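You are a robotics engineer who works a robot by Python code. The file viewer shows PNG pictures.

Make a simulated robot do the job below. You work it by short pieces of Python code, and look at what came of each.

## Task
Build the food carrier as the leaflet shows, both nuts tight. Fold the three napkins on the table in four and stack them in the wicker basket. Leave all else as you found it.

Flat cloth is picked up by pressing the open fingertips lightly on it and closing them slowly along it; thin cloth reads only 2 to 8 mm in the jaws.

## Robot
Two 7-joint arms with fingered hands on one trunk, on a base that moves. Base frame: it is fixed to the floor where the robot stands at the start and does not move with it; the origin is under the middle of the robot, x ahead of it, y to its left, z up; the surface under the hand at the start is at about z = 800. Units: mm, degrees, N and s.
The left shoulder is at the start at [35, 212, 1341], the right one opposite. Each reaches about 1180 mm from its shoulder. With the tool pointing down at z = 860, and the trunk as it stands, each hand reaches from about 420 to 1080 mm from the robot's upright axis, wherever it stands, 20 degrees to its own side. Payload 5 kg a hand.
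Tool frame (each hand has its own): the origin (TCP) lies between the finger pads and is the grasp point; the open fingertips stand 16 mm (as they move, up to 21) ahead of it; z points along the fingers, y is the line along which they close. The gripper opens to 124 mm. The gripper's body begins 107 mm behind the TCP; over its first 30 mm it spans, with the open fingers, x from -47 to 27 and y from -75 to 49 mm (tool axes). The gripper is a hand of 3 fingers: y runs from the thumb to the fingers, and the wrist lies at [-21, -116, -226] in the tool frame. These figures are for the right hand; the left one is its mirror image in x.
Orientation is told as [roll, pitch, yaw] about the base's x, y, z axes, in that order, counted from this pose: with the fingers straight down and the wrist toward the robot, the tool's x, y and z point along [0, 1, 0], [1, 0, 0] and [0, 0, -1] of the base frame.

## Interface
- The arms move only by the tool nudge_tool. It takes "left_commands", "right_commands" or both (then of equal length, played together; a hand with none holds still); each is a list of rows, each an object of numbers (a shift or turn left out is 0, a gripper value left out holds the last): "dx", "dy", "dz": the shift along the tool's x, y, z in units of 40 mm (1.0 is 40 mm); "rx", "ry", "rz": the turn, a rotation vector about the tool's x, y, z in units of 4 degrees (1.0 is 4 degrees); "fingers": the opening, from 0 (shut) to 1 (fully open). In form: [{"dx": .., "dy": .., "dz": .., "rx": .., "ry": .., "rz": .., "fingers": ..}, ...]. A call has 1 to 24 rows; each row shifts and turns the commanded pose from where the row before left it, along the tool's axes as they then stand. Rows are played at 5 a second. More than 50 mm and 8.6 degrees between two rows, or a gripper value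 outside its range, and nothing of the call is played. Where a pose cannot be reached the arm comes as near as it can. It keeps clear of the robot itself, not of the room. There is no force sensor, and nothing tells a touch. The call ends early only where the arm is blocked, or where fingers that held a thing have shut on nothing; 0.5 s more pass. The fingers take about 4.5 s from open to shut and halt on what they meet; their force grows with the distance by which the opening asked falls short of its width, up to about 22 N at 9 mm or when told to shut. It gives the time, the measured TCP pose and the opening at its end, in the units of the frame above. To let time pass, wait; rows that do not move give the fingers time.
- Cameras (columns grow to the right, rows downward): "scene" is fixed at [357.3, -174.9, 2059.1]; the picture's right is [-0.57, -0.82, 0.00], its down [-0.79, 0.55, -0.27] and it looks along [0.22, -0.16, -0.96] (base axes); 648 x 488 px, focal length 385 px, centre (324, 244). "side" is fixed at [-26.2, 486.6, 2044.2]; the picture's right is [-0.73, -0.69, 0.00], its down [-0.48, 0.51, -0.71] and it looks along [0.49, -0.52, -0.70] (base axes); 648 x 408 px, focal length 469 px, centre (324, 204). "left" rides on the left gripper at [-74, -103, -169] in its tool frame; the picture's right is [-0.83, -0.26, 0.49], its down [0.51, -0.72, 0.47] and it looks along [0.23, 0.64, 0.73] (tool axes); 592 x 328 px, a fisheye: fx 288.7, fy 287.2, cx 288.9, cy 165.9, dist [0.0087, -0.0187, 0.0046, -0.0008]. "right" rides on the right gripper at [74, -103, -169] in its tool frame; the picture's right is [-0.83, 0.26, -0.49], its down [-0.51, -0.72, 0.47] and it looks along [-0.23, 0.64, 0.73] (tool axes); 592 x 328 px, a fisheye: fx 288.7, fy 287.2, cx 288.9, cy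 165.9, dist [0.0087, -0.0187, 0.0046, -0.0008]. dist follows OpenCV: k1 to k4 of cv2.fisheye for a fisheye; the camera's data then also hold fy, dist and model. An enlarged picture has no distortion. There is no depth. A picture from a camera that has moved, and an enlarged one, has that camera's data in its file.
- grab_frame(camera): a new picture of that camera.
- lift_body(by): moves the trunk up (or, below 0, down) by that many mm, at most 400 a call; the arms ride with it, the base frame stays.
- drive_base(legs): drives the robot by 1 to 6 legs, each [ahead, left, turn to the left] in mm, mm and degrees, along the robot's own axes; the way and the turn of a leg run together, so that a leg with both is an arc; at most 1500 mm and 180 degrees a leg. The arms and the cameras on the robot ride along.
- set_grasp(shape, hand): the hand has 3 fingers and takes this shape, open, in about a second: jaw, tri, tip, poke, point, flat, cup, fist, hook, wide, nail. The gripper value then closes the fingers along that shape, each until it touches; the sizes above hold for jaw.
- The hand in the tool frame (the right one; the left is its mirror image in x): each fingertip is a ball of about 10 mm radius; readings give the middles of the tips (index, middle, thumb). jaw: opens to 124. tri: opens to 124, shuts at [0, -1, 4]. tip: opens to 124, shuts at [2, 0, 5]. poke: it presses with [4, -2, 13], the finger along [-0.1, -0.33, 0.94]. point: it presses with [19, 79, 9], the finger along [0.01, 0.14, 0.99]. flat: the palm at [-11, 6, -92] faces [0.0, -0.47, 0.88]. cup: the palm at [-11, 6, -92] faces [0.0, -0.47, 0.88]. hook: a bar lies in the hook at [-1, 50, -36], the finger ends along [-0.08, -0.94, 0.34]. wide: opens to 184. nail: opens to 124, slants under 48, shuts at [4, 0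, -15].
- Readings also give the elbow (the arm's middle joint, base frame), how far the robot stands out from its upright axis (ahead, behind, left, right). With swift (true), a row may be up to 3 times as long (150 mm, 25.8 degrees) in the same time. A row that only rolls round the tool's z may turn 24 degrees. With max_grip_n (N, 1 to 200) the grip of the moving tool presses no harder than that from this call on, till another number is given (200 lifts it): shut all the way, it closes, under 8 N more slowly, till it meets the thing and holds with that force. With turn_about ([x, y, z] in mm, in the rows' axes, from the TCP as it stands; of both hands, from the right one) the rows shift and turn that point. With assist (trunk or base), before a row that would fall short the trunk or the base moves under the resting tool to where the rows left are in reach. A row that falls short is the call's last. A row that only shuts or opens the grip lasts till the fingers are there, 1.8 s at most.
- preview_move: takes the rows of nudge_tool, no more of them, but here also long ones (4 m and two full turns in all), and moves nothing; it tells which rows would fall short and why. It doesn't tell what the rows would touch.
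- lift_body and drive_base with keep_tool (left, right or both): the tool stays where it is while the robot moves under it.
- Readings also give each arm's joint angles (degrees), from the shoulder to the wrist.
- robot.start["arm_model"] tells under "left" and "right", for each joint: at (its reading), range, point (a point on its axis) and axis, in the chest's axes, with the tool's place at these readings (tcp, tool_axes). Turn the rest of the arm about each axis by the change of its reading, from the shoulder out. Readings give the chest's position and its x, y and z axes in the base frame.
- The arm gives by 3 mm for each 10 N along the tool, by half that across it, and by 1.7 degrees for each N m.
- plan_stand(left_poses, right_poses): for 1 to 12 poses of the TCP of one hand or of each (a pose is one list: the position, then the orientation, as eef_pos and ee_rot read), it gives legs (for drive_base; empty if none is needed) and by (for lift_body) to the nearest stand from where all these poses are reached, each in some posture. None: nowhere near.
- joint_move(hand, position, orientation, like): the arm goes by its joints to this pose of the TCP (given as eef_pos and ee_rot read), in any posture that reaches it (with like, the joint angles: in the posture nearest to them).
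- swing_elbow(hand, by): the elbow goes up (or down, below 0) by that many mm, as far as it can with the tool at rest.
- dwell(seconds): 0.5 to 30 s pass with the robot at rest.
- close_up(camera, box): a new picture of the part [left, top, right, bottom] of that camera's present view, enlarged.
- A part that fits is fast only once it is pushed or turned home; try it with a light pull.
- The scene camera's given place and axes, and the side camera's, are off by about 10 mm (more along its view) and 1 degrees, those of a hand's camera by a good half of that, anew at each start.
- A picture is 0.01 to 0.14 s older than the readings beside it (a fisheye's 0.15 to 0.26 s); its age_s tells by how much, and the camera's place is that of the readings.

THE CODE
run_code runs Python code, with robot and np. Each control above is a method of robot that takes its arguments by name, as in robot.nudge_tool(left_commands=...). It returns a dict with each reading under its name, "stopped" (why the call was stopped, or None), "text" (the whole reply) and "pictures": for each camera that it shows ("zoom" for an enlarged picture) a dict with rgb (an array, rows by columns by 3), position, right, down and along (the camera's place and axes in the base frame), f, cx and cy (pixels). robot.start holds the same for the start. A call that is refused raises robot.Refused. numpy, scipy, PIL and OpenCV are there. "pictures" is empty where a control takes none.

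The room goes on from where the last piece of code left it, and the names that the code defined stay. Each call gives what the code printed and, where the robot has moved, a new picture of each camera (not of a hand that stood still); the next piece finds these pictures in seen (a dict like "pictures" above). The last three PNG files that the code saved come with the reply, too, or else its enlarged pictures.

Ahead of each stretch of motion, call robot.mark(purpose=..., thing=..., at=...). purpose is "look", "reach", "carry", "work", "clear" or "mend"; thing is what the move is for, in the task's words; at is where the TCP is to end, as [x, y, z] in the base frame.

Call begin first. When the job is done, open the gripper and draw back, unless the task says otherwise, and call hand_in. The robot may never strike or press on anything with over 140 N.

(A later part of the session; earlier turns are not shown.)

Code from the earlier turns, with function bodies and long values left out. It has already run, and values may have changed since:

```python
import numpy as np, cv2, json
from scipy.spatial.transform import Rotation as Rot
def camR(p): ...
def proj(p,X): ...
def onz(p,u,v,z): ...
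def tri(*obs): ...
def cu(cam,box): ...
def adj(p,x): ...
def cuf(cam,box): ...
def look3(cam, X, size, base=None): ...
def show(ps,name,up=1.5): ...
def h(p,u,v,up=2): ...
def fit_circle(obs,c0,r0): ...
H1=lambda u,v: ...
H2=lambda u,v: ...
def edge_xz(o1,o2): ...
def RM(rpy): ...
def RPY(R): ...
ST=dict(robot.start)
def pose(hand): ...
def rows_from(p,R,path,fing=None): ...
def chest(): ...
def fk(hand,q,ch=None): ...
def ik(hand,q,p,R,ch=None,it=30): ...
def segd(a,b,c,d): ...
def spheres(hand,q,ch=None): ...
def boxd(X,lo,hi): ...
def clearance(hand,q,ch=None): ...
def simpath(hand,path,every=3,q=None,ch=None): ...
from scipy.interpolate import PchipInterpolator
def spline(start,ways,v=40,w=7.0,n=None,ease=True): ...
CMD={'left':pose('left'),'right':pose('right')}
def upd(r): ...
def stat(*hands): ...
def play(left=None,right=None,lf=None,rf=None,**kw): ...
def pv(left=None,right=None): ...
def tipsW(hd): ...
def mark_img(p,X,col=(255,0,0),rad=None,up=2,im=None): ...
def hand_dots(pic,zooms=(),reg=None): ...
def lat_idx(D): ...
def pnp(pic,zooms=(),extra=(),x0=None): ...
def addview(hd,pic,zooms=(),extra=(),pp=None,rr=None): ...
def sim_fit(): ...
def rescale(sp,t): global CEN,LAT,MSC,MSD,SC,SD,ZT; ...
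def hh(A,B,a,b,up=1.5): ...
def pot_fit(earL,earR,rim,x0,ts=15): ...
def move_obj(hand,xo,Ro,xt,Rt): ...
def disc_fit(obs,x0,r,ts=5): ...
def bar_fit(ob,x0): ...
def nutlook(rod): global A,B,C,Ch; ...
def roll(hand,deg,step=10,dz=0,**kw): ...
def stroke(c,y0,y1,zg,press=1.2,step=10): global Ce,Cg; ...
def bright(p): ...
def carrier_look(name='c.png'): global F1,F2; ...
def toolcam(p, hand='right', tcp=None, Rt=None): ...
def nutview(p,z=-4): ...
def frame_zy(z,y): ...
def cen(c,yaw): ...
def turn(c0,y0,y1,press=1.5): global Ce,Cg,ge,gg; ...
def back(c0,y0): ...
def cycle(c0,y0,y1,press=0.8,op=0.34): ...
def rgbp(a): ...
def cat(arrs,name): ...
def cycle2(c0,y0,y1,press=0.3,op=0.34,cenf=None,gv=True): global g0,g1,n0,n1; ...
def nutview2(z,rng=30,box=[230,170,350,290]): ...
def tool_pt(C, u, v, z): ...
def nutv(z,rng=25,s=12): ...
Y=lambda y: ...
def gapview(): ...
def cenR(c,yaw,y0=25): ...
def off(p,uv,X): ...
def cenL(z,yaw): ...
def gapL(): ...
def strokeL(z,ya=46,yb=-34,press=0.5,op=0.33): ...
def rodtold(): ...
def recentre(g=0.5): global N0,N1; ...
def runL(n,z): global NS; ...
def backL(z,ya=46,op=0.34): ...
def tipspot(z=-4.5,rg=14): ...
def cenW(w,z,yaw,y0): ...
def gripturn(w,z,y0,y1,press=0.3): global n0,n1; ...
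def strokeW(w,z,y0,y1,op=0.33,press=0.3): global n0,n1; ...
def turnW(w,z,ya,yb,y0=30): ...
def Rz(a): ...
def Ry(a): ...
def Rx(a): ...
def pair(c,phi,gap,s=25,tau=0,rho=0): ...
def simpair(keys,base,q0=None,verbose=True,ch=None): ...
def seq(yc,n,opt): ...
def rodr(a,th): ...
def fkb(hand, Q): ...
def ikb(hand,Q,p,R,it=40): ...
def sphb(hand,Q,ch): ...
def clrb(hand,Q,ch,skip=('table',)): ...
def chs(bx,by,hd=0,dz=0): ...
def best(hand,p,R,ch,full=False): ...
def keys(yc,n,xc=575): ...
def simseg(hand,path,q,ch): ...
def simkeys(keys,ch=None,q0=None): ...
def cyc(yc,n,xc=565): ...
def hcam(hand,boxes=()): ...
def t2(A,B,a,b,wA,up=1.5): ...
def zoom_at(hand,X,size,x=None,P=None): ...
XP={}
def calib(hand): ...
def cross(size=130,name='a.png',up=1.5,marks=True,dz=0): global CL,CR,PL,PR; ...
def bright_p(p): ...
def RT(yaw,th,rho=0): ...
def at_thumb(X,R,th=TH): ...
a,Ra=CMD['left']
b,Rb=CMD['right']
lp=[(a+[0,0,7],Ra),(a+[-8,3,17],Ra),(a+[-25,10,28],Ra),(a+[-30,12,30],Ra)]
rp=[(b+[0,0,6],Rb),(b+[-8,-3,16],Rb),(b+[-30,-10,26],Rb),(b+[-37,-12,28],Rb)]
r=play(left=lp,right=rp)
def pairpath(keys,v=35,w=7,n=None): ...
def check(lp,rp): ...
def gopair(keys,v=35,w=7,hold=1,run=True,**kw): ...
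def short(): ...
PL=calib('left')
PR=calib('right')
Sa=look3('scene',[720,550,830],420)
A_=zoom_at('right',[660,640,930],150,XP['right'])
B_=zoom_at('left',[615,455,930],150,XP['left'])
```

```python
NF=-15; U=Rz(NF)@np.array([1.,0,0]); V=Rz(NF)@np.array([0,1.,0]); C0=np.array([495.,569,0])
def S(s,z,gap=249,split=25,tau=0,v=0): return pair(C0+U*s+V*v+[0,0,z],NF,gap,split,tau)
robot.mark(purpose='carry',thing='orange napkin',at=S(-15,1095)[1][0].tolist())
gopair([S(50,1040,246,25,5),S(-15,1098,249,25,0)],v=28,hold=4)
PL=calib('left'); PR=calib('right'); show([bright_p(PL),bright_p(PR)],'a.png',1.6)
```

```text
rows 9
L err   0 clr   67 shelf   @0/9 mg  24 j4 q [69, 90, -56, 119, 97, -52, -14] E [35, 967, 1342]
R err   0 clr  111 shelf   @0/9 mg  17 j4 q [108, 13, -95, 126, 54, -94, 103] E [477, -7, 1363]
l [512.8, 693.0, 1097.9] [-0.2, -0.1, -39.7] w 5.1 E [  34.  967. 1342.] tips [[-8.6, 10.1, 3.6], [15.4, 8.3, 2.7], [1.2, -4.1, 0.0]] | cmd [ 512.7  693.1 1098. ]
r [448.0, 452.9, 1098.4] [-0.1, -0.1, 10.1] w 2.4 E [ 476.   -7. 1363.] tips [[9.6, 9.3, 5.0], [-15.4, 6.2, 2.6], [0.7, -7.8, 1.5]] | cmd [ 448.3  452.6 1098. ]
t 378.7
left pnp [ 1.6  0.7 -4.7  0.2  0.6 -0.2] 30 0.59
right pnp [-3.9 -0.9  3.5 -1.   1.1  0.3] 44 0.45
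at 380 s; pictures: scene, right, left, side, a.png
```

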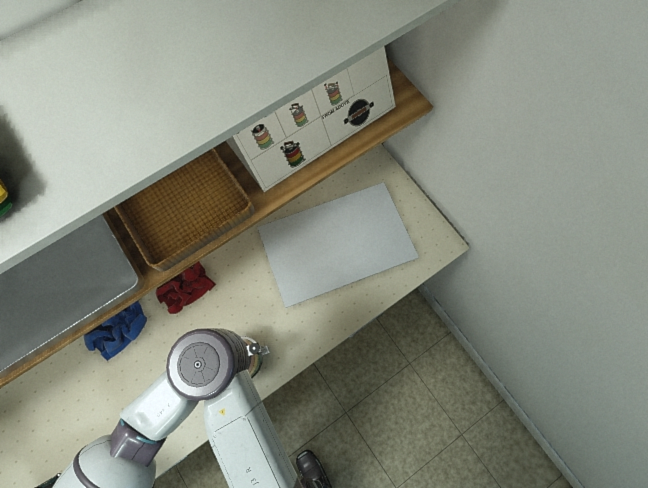

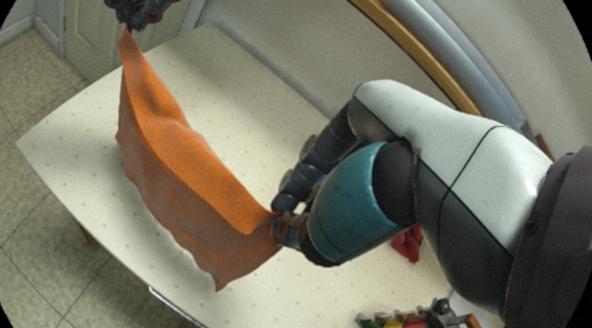

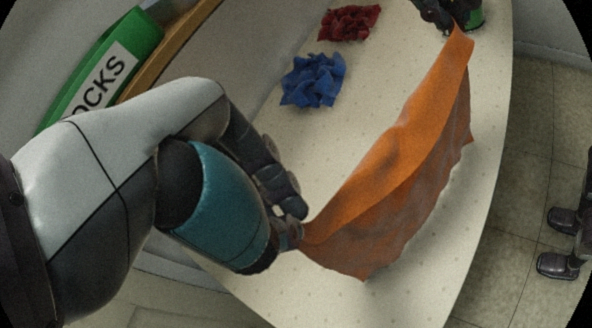

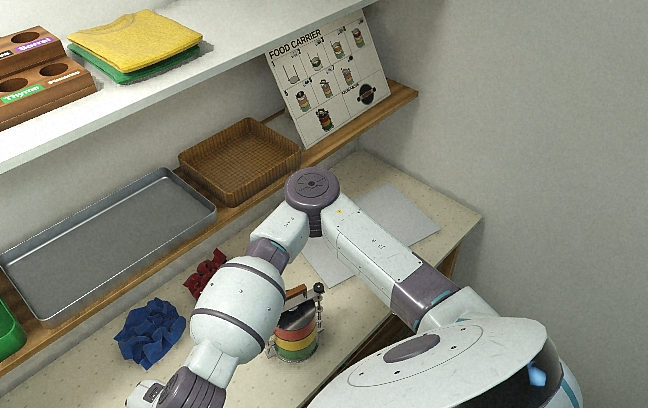

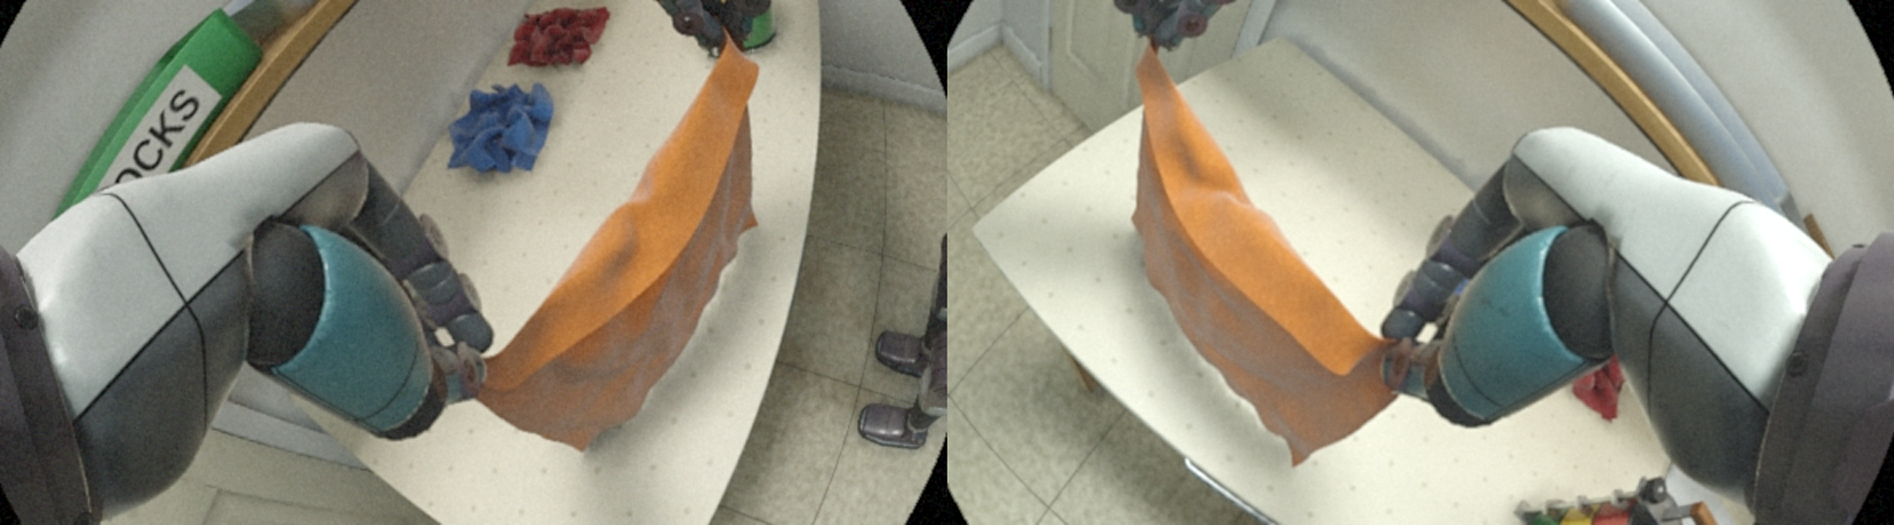

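```python
bL=tri(h(PL,584,451,1.6),h(PR,1133-947,217,1.6)); bR=tri(h(PL,757,225,1.6),h(PR,1293-947,466,1.6)); print(bL,bR,np.linalg.norm(bL[0]-bR[0]))
def sv(X): d=np.array(X)-C0; return np.array([d@U,d@V,X[2]]).round(1)
print(sv(bL[0]),sv(bR[0]))
print('flap corner R',tri(h(PL,758,68,1.6),h(PR,1343-947,374,1.6)))
A_=zoom_at('right',[480,570,950],420,XP['right']); B_=zoom_at('left',[480,570,950],420,XP['left'])
show([bright_p(B_),bright_p(A_)],'b.png',1.5)
```

```text
(array([515.4 , 704.85, 837.27]), [3.0, 3.0]) (array([433.73, 412.23, 805.18]), [0.1, 0.1]) 305.49579119436424
[-15.5 136.5 837.3] [ -18.6 -167.3  805.2]
flap corner R (array([ 423.37,  470.72, 1072.78]), [1.2, 1.2])
Traceback (most recent call last):
  File "code156", line 5, in <module>
    A_=zoom_at('right',[480,570,950],420,XP['right']); B_=zoom_at('left',[480,570,950],420,XP['left'])
  File "code139", line 5, in zoom_at
    z=cu(hand,[int(u-hw),int(v-hw),int(u+hw),int(v+hw)])
  File "code6", line 6, in cu
    return robot.close_up(camera=cam,box=[float(b) for b in box])['pictures']['zoom']
           ~~~~~~~~~~~~~~^^^^^^^^^^^^^^^^^^^^^^^^^^^^^^^^^^^^^^^^
Refused: -14.0 is not a number from 0 to 328
at 380 s; pictures: none, as the robot has not moved
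```

```python
def zoom_at(hand,X,size,x=None,P=None):
    P=P or robot.grab_frame(camera=hand)['pictures'][hand]
    uv=np.ravel(proj(P,np.array([X],float))); d=np.linalg.norm(np.array(X)-P['position']); hw=min(size/2*289/d,163)
    u=np.clip(uv[0],hw,592-hw); v=np.clip(uv[1],hw,328-hw)
    z=cu(hand,[int(u-hw),int(v-hw),int(u+hw),int(v+hw)])
    return z if x is None else adj(z,x)
def both(X,size,name='a.png',up=1.5,pts=None):
    global SL,SR
    SL=zoom_at('left',X,size,XP['left']); SR=zoom_at('right',X,size,XP['right'])
    if pts is None: show([bright_p(SL),bright_p(SR)],name,up)
    else: show([mark_img(bright_p(SL),np.array(pts,float),up=up),mark_img(bright_p(SR),np.array(pts,float),up=up)],name,1)
    return SL,SR
def st(a,b,P=None,up=1.5):
    A,B=P or (SL,SR); X,e=tri(h(A,*a,up),h(B,b[0]-592*up,b[1],up)); print(X.round(1),'sv',sv(X),e); return X
P1=both([475,565,850],420,'a.png'); P2=both([490,590,1070],300,'b.png')
```

```text
at 380 s; pictures: a.png, b.png
```

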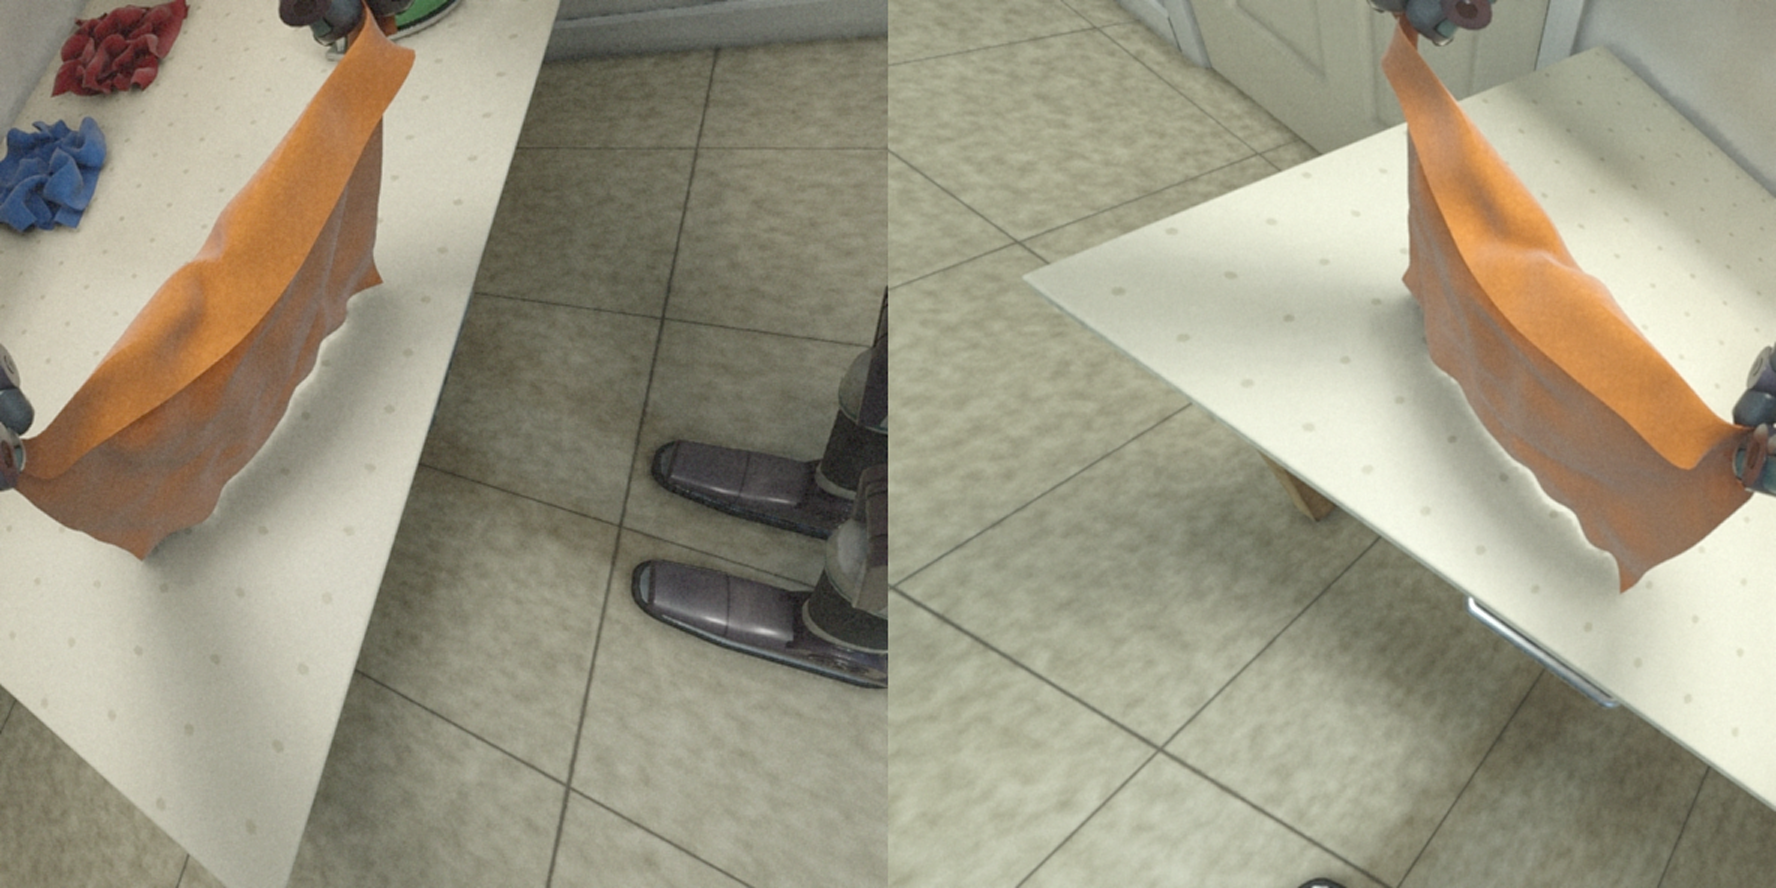

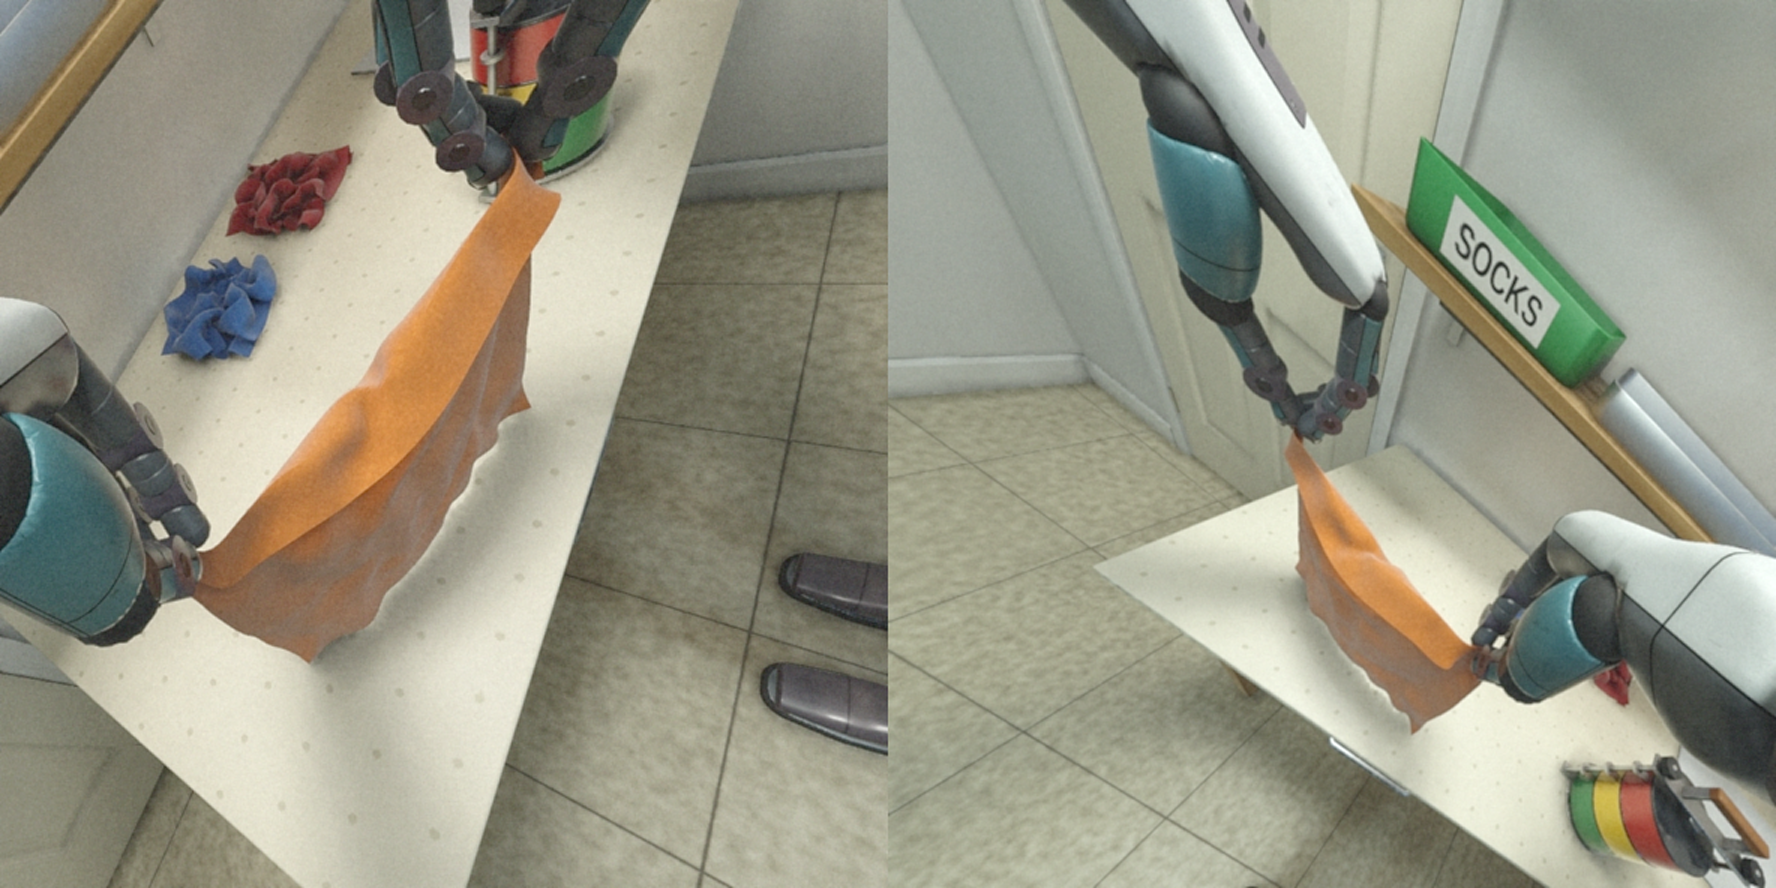

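```python
print(sv(onz(*h(P1[0],143,560,1.5),802)), sv(st((383,281),(1621,594),P1)))
robot.mark(purpose='work',thing='orange napkin',at=S(175,945)[1][0].tolist())
k0=S(2,1102); k0=((k0[0][0]+[0,0,5],k0[0][1]),k0[1])
gopair([k0,S(30,1085),S(80,1040,tau=8),S(178,945,tau=20)],v=22,hold=3)
PL=calib('left'); PR=calib('right'); show([bright_p(PL),bright_p(PR)],'a.png',1.6)
```

```text
[432.  410.4 804.6] sv [ -19.8 -169.5  804.6] [0.4, 0.4]
[ -7.8 140.5 802. ] [ -19.8 -169.5  804.6]
rows 13
L err   0 clr   58 shelf   @9/13 mg  25 j4 q [60, 69, -60, 99, 83, -25, -23] E [156, 923, 1212]
R err   0 clr  107 handle  @12/13 mg  18 j4 q [101, 15, -113, 109, 21, -81, 100] E [469, -30, 1291]
l [698.9, 643.5, 944.2] [8.9, -17.9, -41.5] w 5.1 E [ 156.  924. 1213.] tips [[-8.6, 10.1, 3.6], [15.4, 8.3, 2.7], [1.2, -4.1, 0.0]] | cmd [699.2 643.2 945. ]
r [633.9, 403.1, 944.7] [-8.6, -18.0, 11.3] w 2.4 E [ 470.  -31. 1290.] tips [[9.6, 9.3, 5.0], [-15.7, 6.1, 2.4], [0.7, -7.8, 1.5]] | cmd [634.7 402.7 945. ]
t 383.5
left pnp [-3.4 -2.4 -2.7  0.4  0.2 -0.1] 13 0.38
right pnp [-11.2  -2.7   0.5  -0.7   0.6   0.1] 18 0.68
at 384 s; pictures: scene, right, left, side, a.png
```

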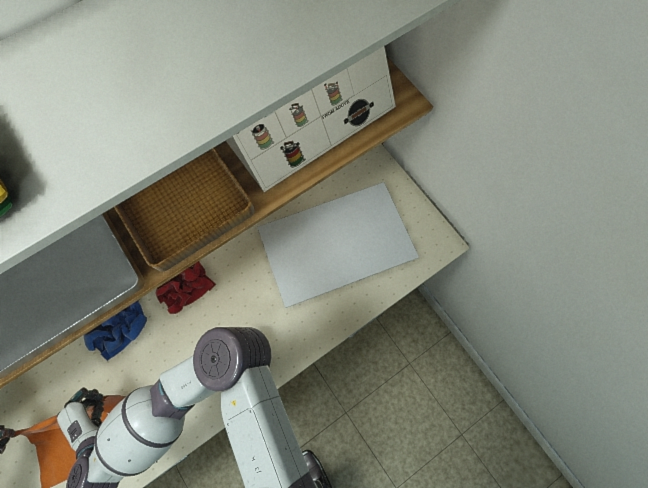

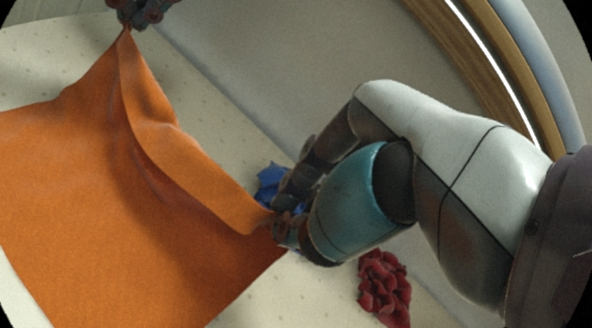

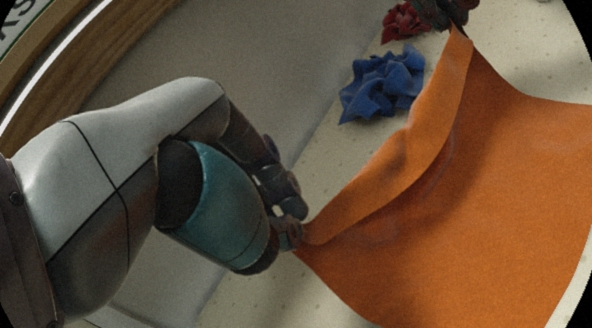

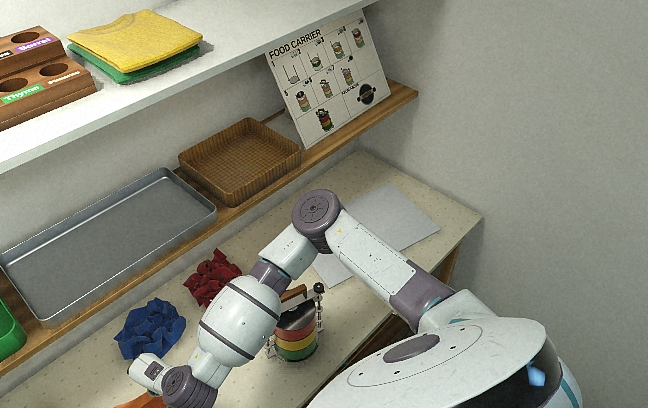

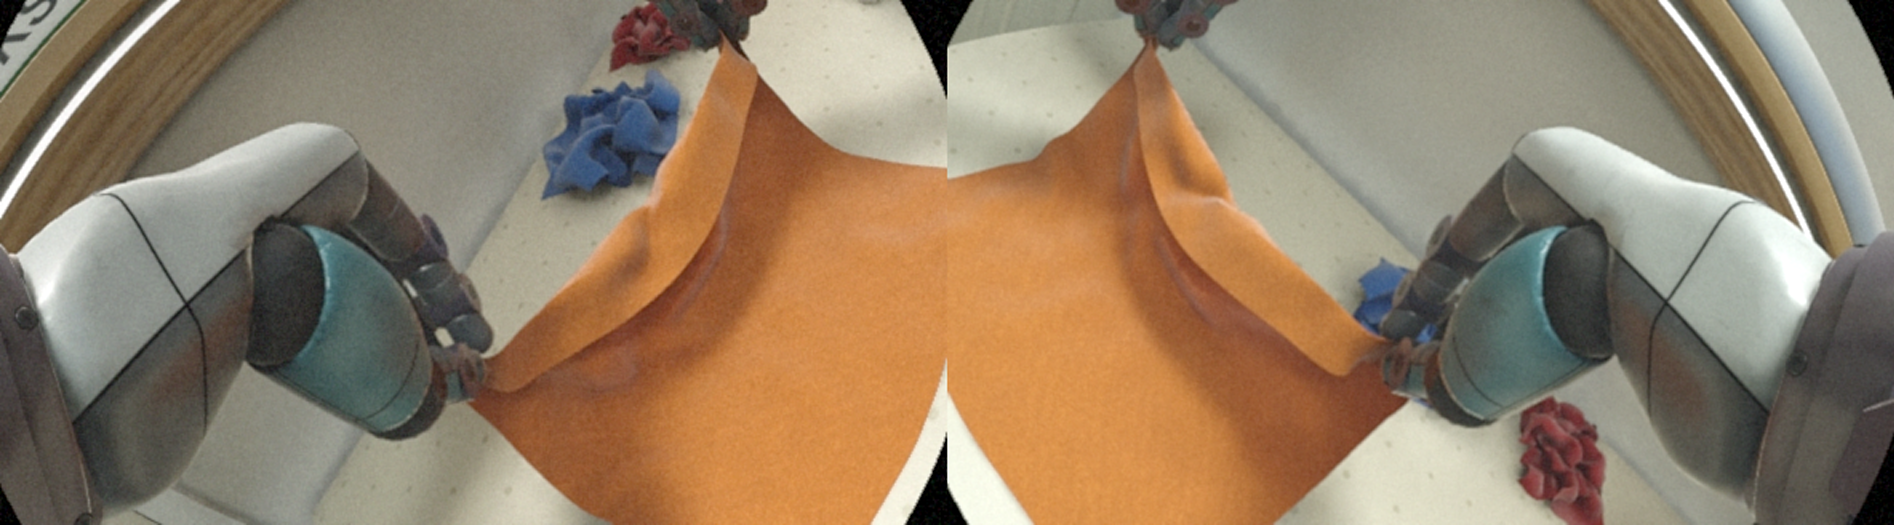

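```python
for nm,uv in dict(near1=(946,362),near2=(872,524),right1=(946,168),right2=(870,158),left1=(605,524)).items(): print('L',nm,sv(onz(*h(PL,*uv,1.6),801)))
for nm,uv in dict(near1=(948,400),near2=(1032,524),left1=(948,178),left2=(1010,166),right=(1277,523)).items(): print('R',nm,sv(onz(*h(PR,uv[0]-947,uv[1],1.6),801)))
def ortho_sv(p,z,sr,vr,k=3,step=20):
    ss=np.arange(sr[1],sr[0],-1/k); vv=np.arange(vr[1],vr[0],-1/k); Sg,Vg=np.meshgrid(ss,vv,indexing='ij')
    X=C0+Sg[...,None]*U+Vg[...,None]*V; X[...,2]=z
    uv=proj(p,X.reshape(-1,3)).reshape(*Sg.shape,2).astype(np.float32)
    front=((X-np.array(p['position']))@camR(p)[:,2])>0; uv[~front]=-10
    im=cv2.remap(p['rgb'],uv[...,0],uv[...,1],cv2.INTER_CUBIC); im=np.clip((im/255.)**0.75*265,0,255).astype(np.uint8); o=im.copy()
    for s_ in np.arange(np.ceil(sr[0]/step)*step,sr[1],step):
        y=int((sr[1]-s_)*k); cv2.line(o,(0,y),(o.shape[1],y),(0,255,255),1)
    for v_ in np.arange(np.ceil(vr[0]/step)*step,vr[1],step):
        x=int((vr[1]-v_)*k); cv2.line(o,(x,0),(x,o.shape[0]),(0,255,255),1)
    im=cv2.addWeighted(o,0.3,im,0.7,0)
    for s_ in np.arange(np.ceil(sr[0]/step/2)*step*2,sr[1],step*2): cv2.putText(im,'%d'%s_,(2,int((sr[1]-s_)*k)+4),0,0.45,(255,0,255),1)
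    for v_ in np.arange(np.ceil(vr[0]/step/2)*step*2,vr[1],step*2): cv2.putText(im,'%d'%v_,(int((vr[1]-v_)*k)-12,12),0,0.45,(255,0,255),1)
    return im
Sa=look3('scene',[560,560,800],450)
cat([ortho_sv(p,801,(-50,220),(-200,180),1.6) for p in(PL,PR,Sa)],'a.png')
```

```text
L near1 [ 10.1 -28.6 801. ]
L near2 [  6.4  63.1 801. ]
L right1 [  46.  -165.8  801. ]
L right2 [ 110.4 -160.8  801. ]
L left1 [136.4 150.  801. ]
R near1 [  6.9  -4.9 801. ]
R near2 [ 15.  -81.1 801. ]
R left1 [ 55.2 143.4 801. ]
R left2 [108.2 142.9 801. ]
R right [ 136.8 -164.8  801. ]
at 384 s; pictures: a.png
```

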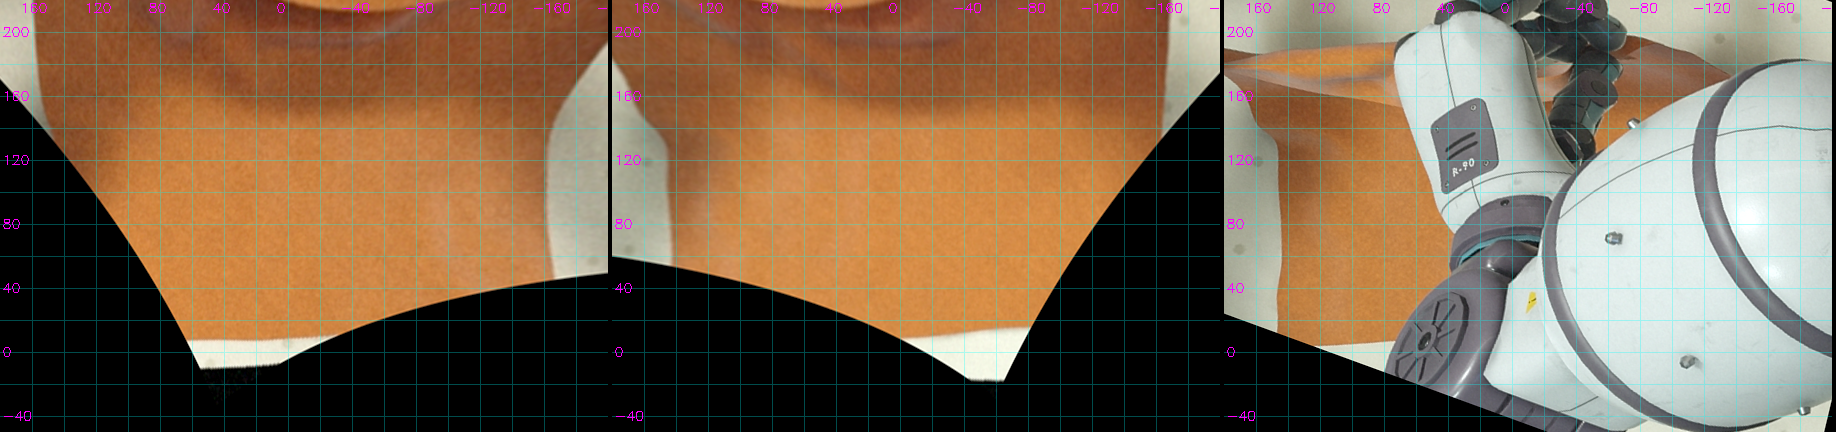

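```python
def W3(s,v,z): X=C0+U*s+V*v; X[2]=z; return X
def HP(sl,vl,sr,vr,z,tau=0,split=25,fac=NF+3):
    a,b=pair([0,0,0],fac,0,split,tau); return (W3(sl,vl,z),a[1]),(W3(sr,vr,z),b[1])
robot.mark(purpose='work',thing='orange napkin',at=W3(58,-132,826).tolist())
gopair([HP(120,122,130,-127,925,12),HP(60,120,82,-130,882,4),HP(26,119,54,-132,848,0)],v=22,hold=2)
PL=calib('left'); PR=calib('right'); show([bright_p(PL),bright_p(PR)],'a.png',1.6)
cat([ortho_sv(p,801,(-50,220),(-200,180),2) for p in(PL,PR)],'b.png')
```

```text
rows 10
L err   0 clr   76 shelf   @0/10 mg  37 j4 q [55, 77, -66, 107, 78, -33, -10] E [104, 946, 1241]
R err   0 clr   81 handle  @9/10 mg  31 j4 q [93, 16, -112, 112, 30, -75, 101] E [458, -32, 1227]
l [550.6, 676.6, 847.6] [0.1, -0.1, -36.8] w 3.7 E [ 102.  946. 1239.] tips [[-8.6, 10.1, 3.6], [15.9, 8.5, 3.2], [0.9, -4.4, 0.9]] | cmd [550.9 677.2 848. ]
r [512.4, 428.0, 848.1] [0.1, 0.0, 13.0] w 2.4 E [ 457.  -32. 1225.] tips [[9.6, 9.3, 5.0], [-15.7, 6.1, 2.4], [0.7, -7.8, 1.5]] | cmd [513.  427.5 848. ]
t 386.0
left pnp [-2.1 -0.7 -4.4  0.2  0.3 -0.3] 26 0.68
right pnp [-6.9 -1.1  2.  -0.9  0.9  0.4] 33 0.71
at 388 s; pictures: scene, right, left, side, a.png, b.png
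```

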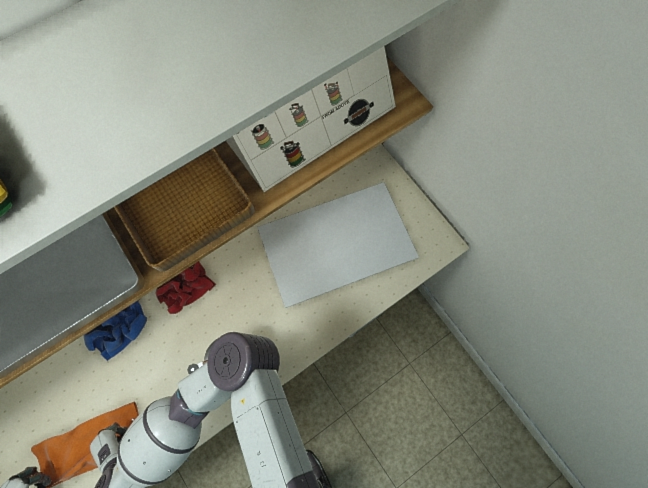

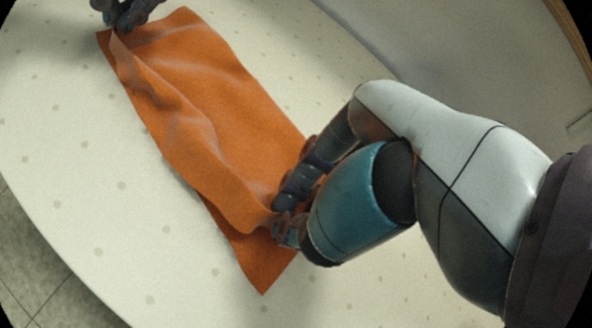

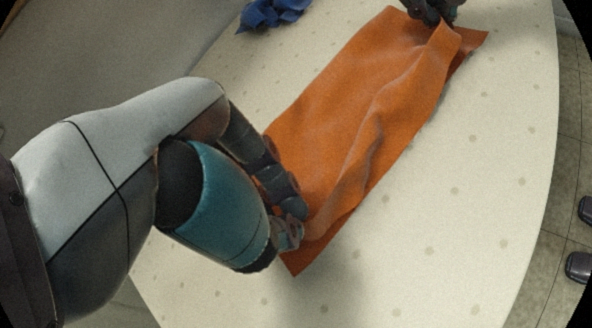

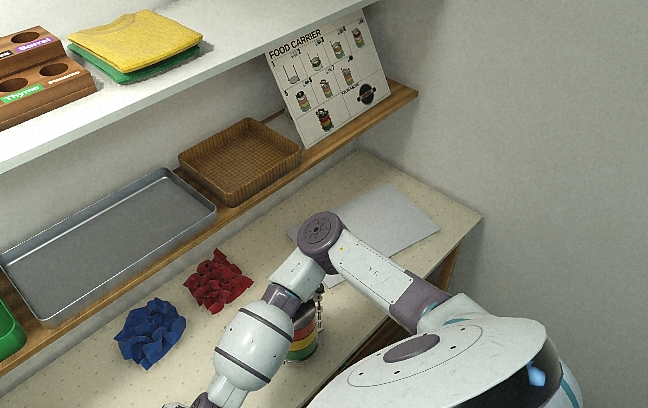

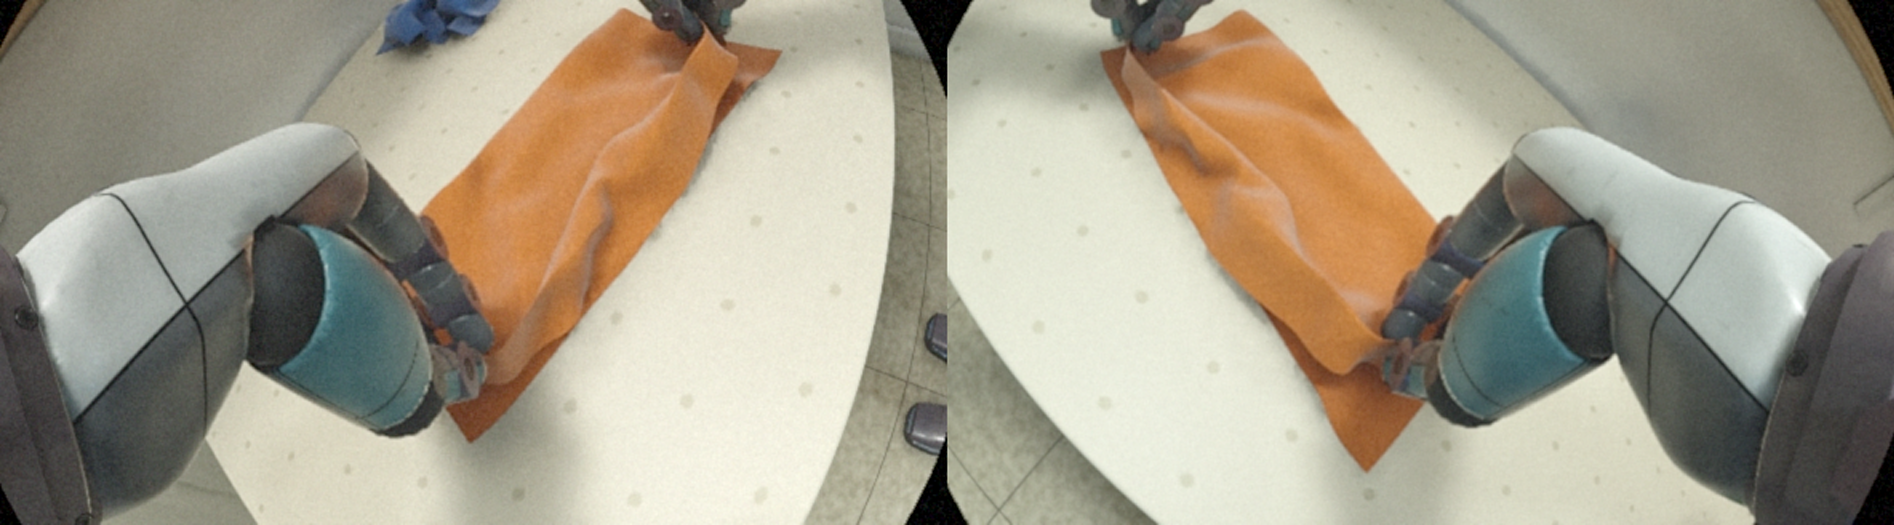

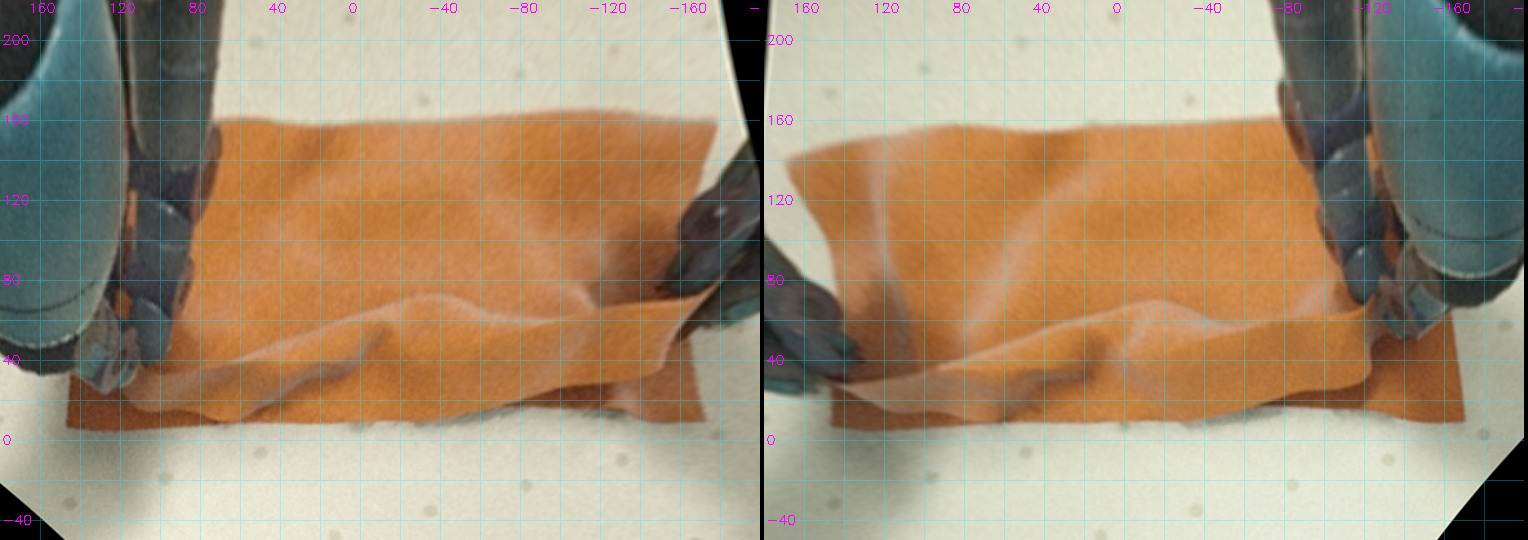

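```python
k=HP(26,120,49,-134,826,2); k2=HP(28,119,51,-133,865,2)
lp,rp=pairpath([k],v=10)
lp+=[lp[-1]]; rp+=[rp[-1]]; f=[None]*(len(lp)-1)+[0.33]
l2=[(k[0][0]+[0,0,z],k[0][1]) for z in(8,25,42,45)]; r2=[(k[1][0]+[0,0,z],k[1][1]) for z in(8,25,42,45)]
r=play(left=lp,right=rp,lf=f,rf=f)
robot.mark(purpose='clear',thing='orange napkin',at=r2[-1][0].tolist())
r=play(left=l2,right=r2); short()
PL=calib('left'); PR=calib('right'); show([bright_p(PL),bright_p(PR)],'a.png',1.6)
cat([ortho_sv(p,802,(-50,220),(-200,180),2) for p in(PL,PR)],'b.png')
```

```text
l [551.2, 678.2, 870.9] [0.8, -1.7, -36.8] w 41.1 E [  93.  950. 1252.] tips [[-8.5, 30.4, 4.9], [16.4, 30.2, 4.4], [0.8, -31.7, 3.9]] | cmd [551.2 678.2 871. ]
r [507.5, 427.3, 871.1] [-1.0, -1.6, 13.1] w 39.4 E [ 461.  -30. 1239.] tips [[8.1, 29.9, 4.2], [-15.6, 30.1, 5.0], [0.1, -32.1, 3.6]] | cmd [507.6 426.9 871. ]
t 390.8
left pnp [-2.7 -1.3 -4.7  0.2  0.3 -0.3] 26 0.63
right pnp [-8.3 -1.3  0.9 -0.9  0.9  0.3] 33 0.54
at 391 s; pictures: scene, right, left, side, a.png, b.png
```

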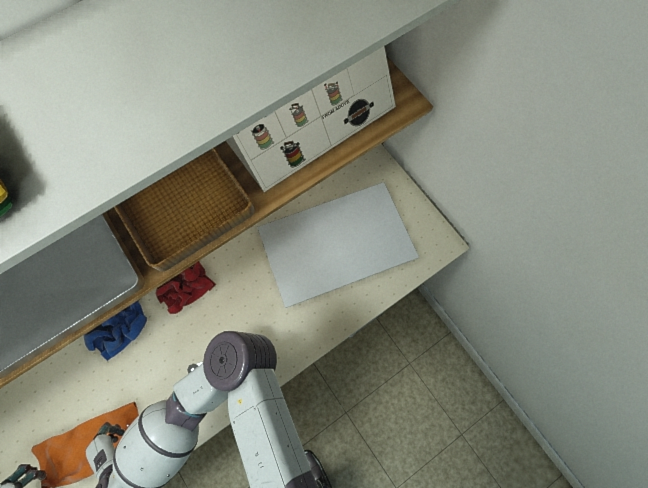

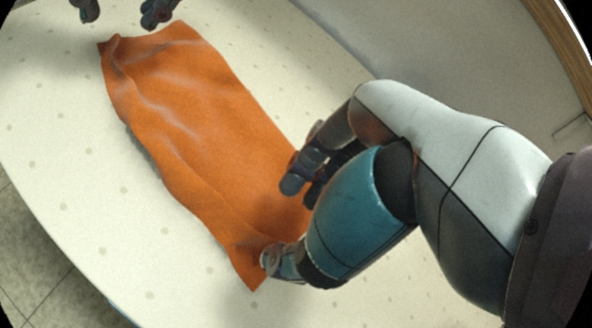

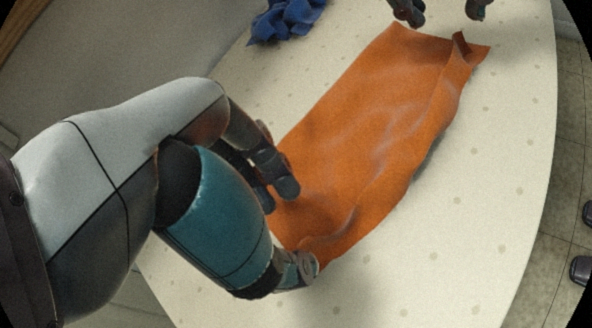

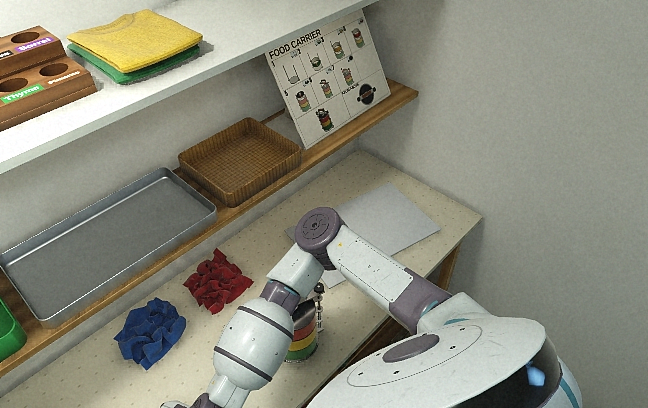

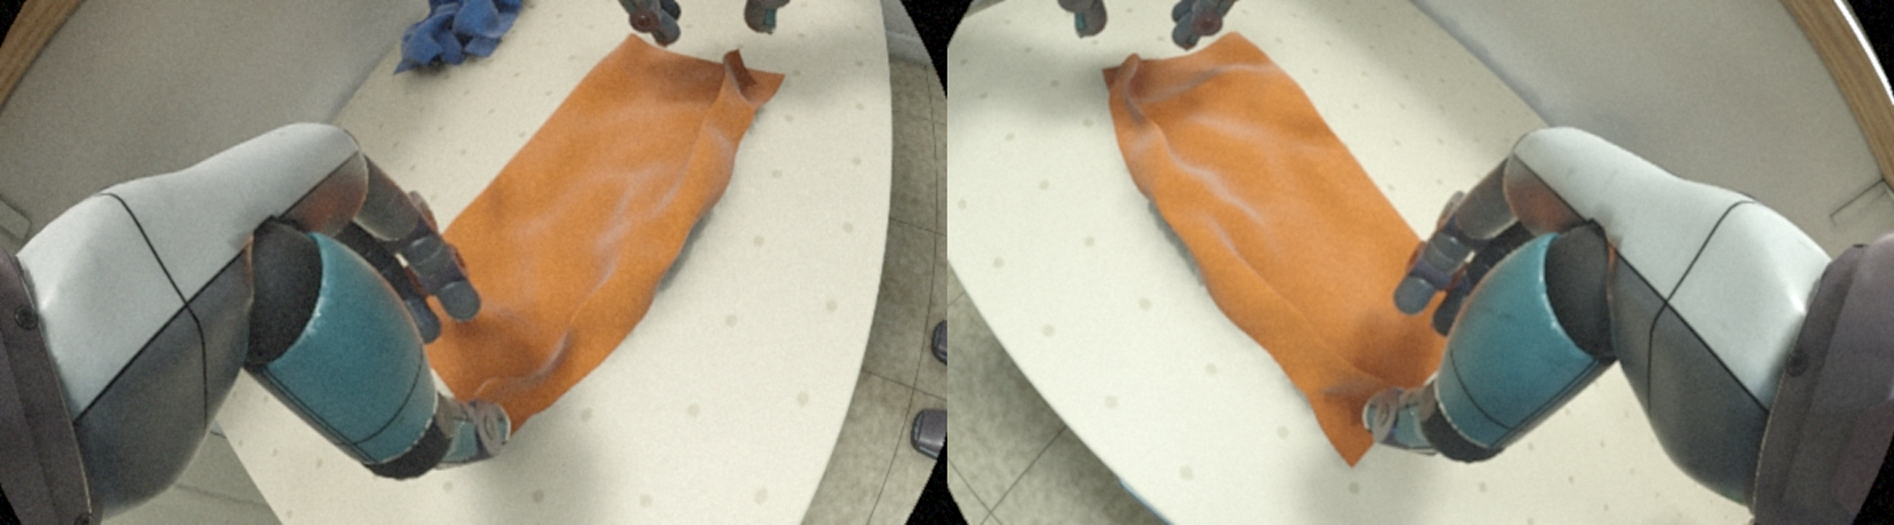

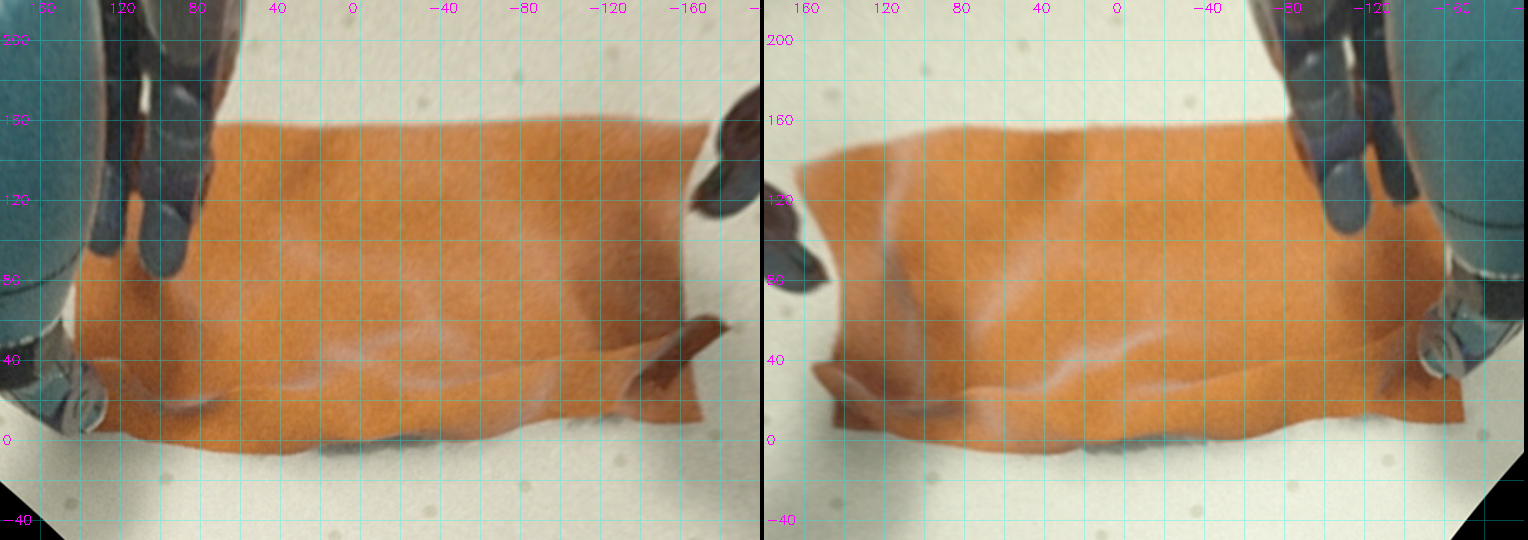

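```python
A_=zoom_at('right',W3(25,125,810),110,XP['right']); B_=zoom_at('left',W3(30,-145,810),110,XP['left'])
A2_=zoom_at('left',W3(25,125,810),110,XP['left']); B2_=zoom_at('right',W3(30,-145,810),110,XP['right'])
show([bright_p(A_),bright_p(A2_)],'a.png',1.3); show([bright_p(B_),bright_p(B2_)],'b.png',1.3)
```

```text
at 391 s; pictures: a.png, b.png
```

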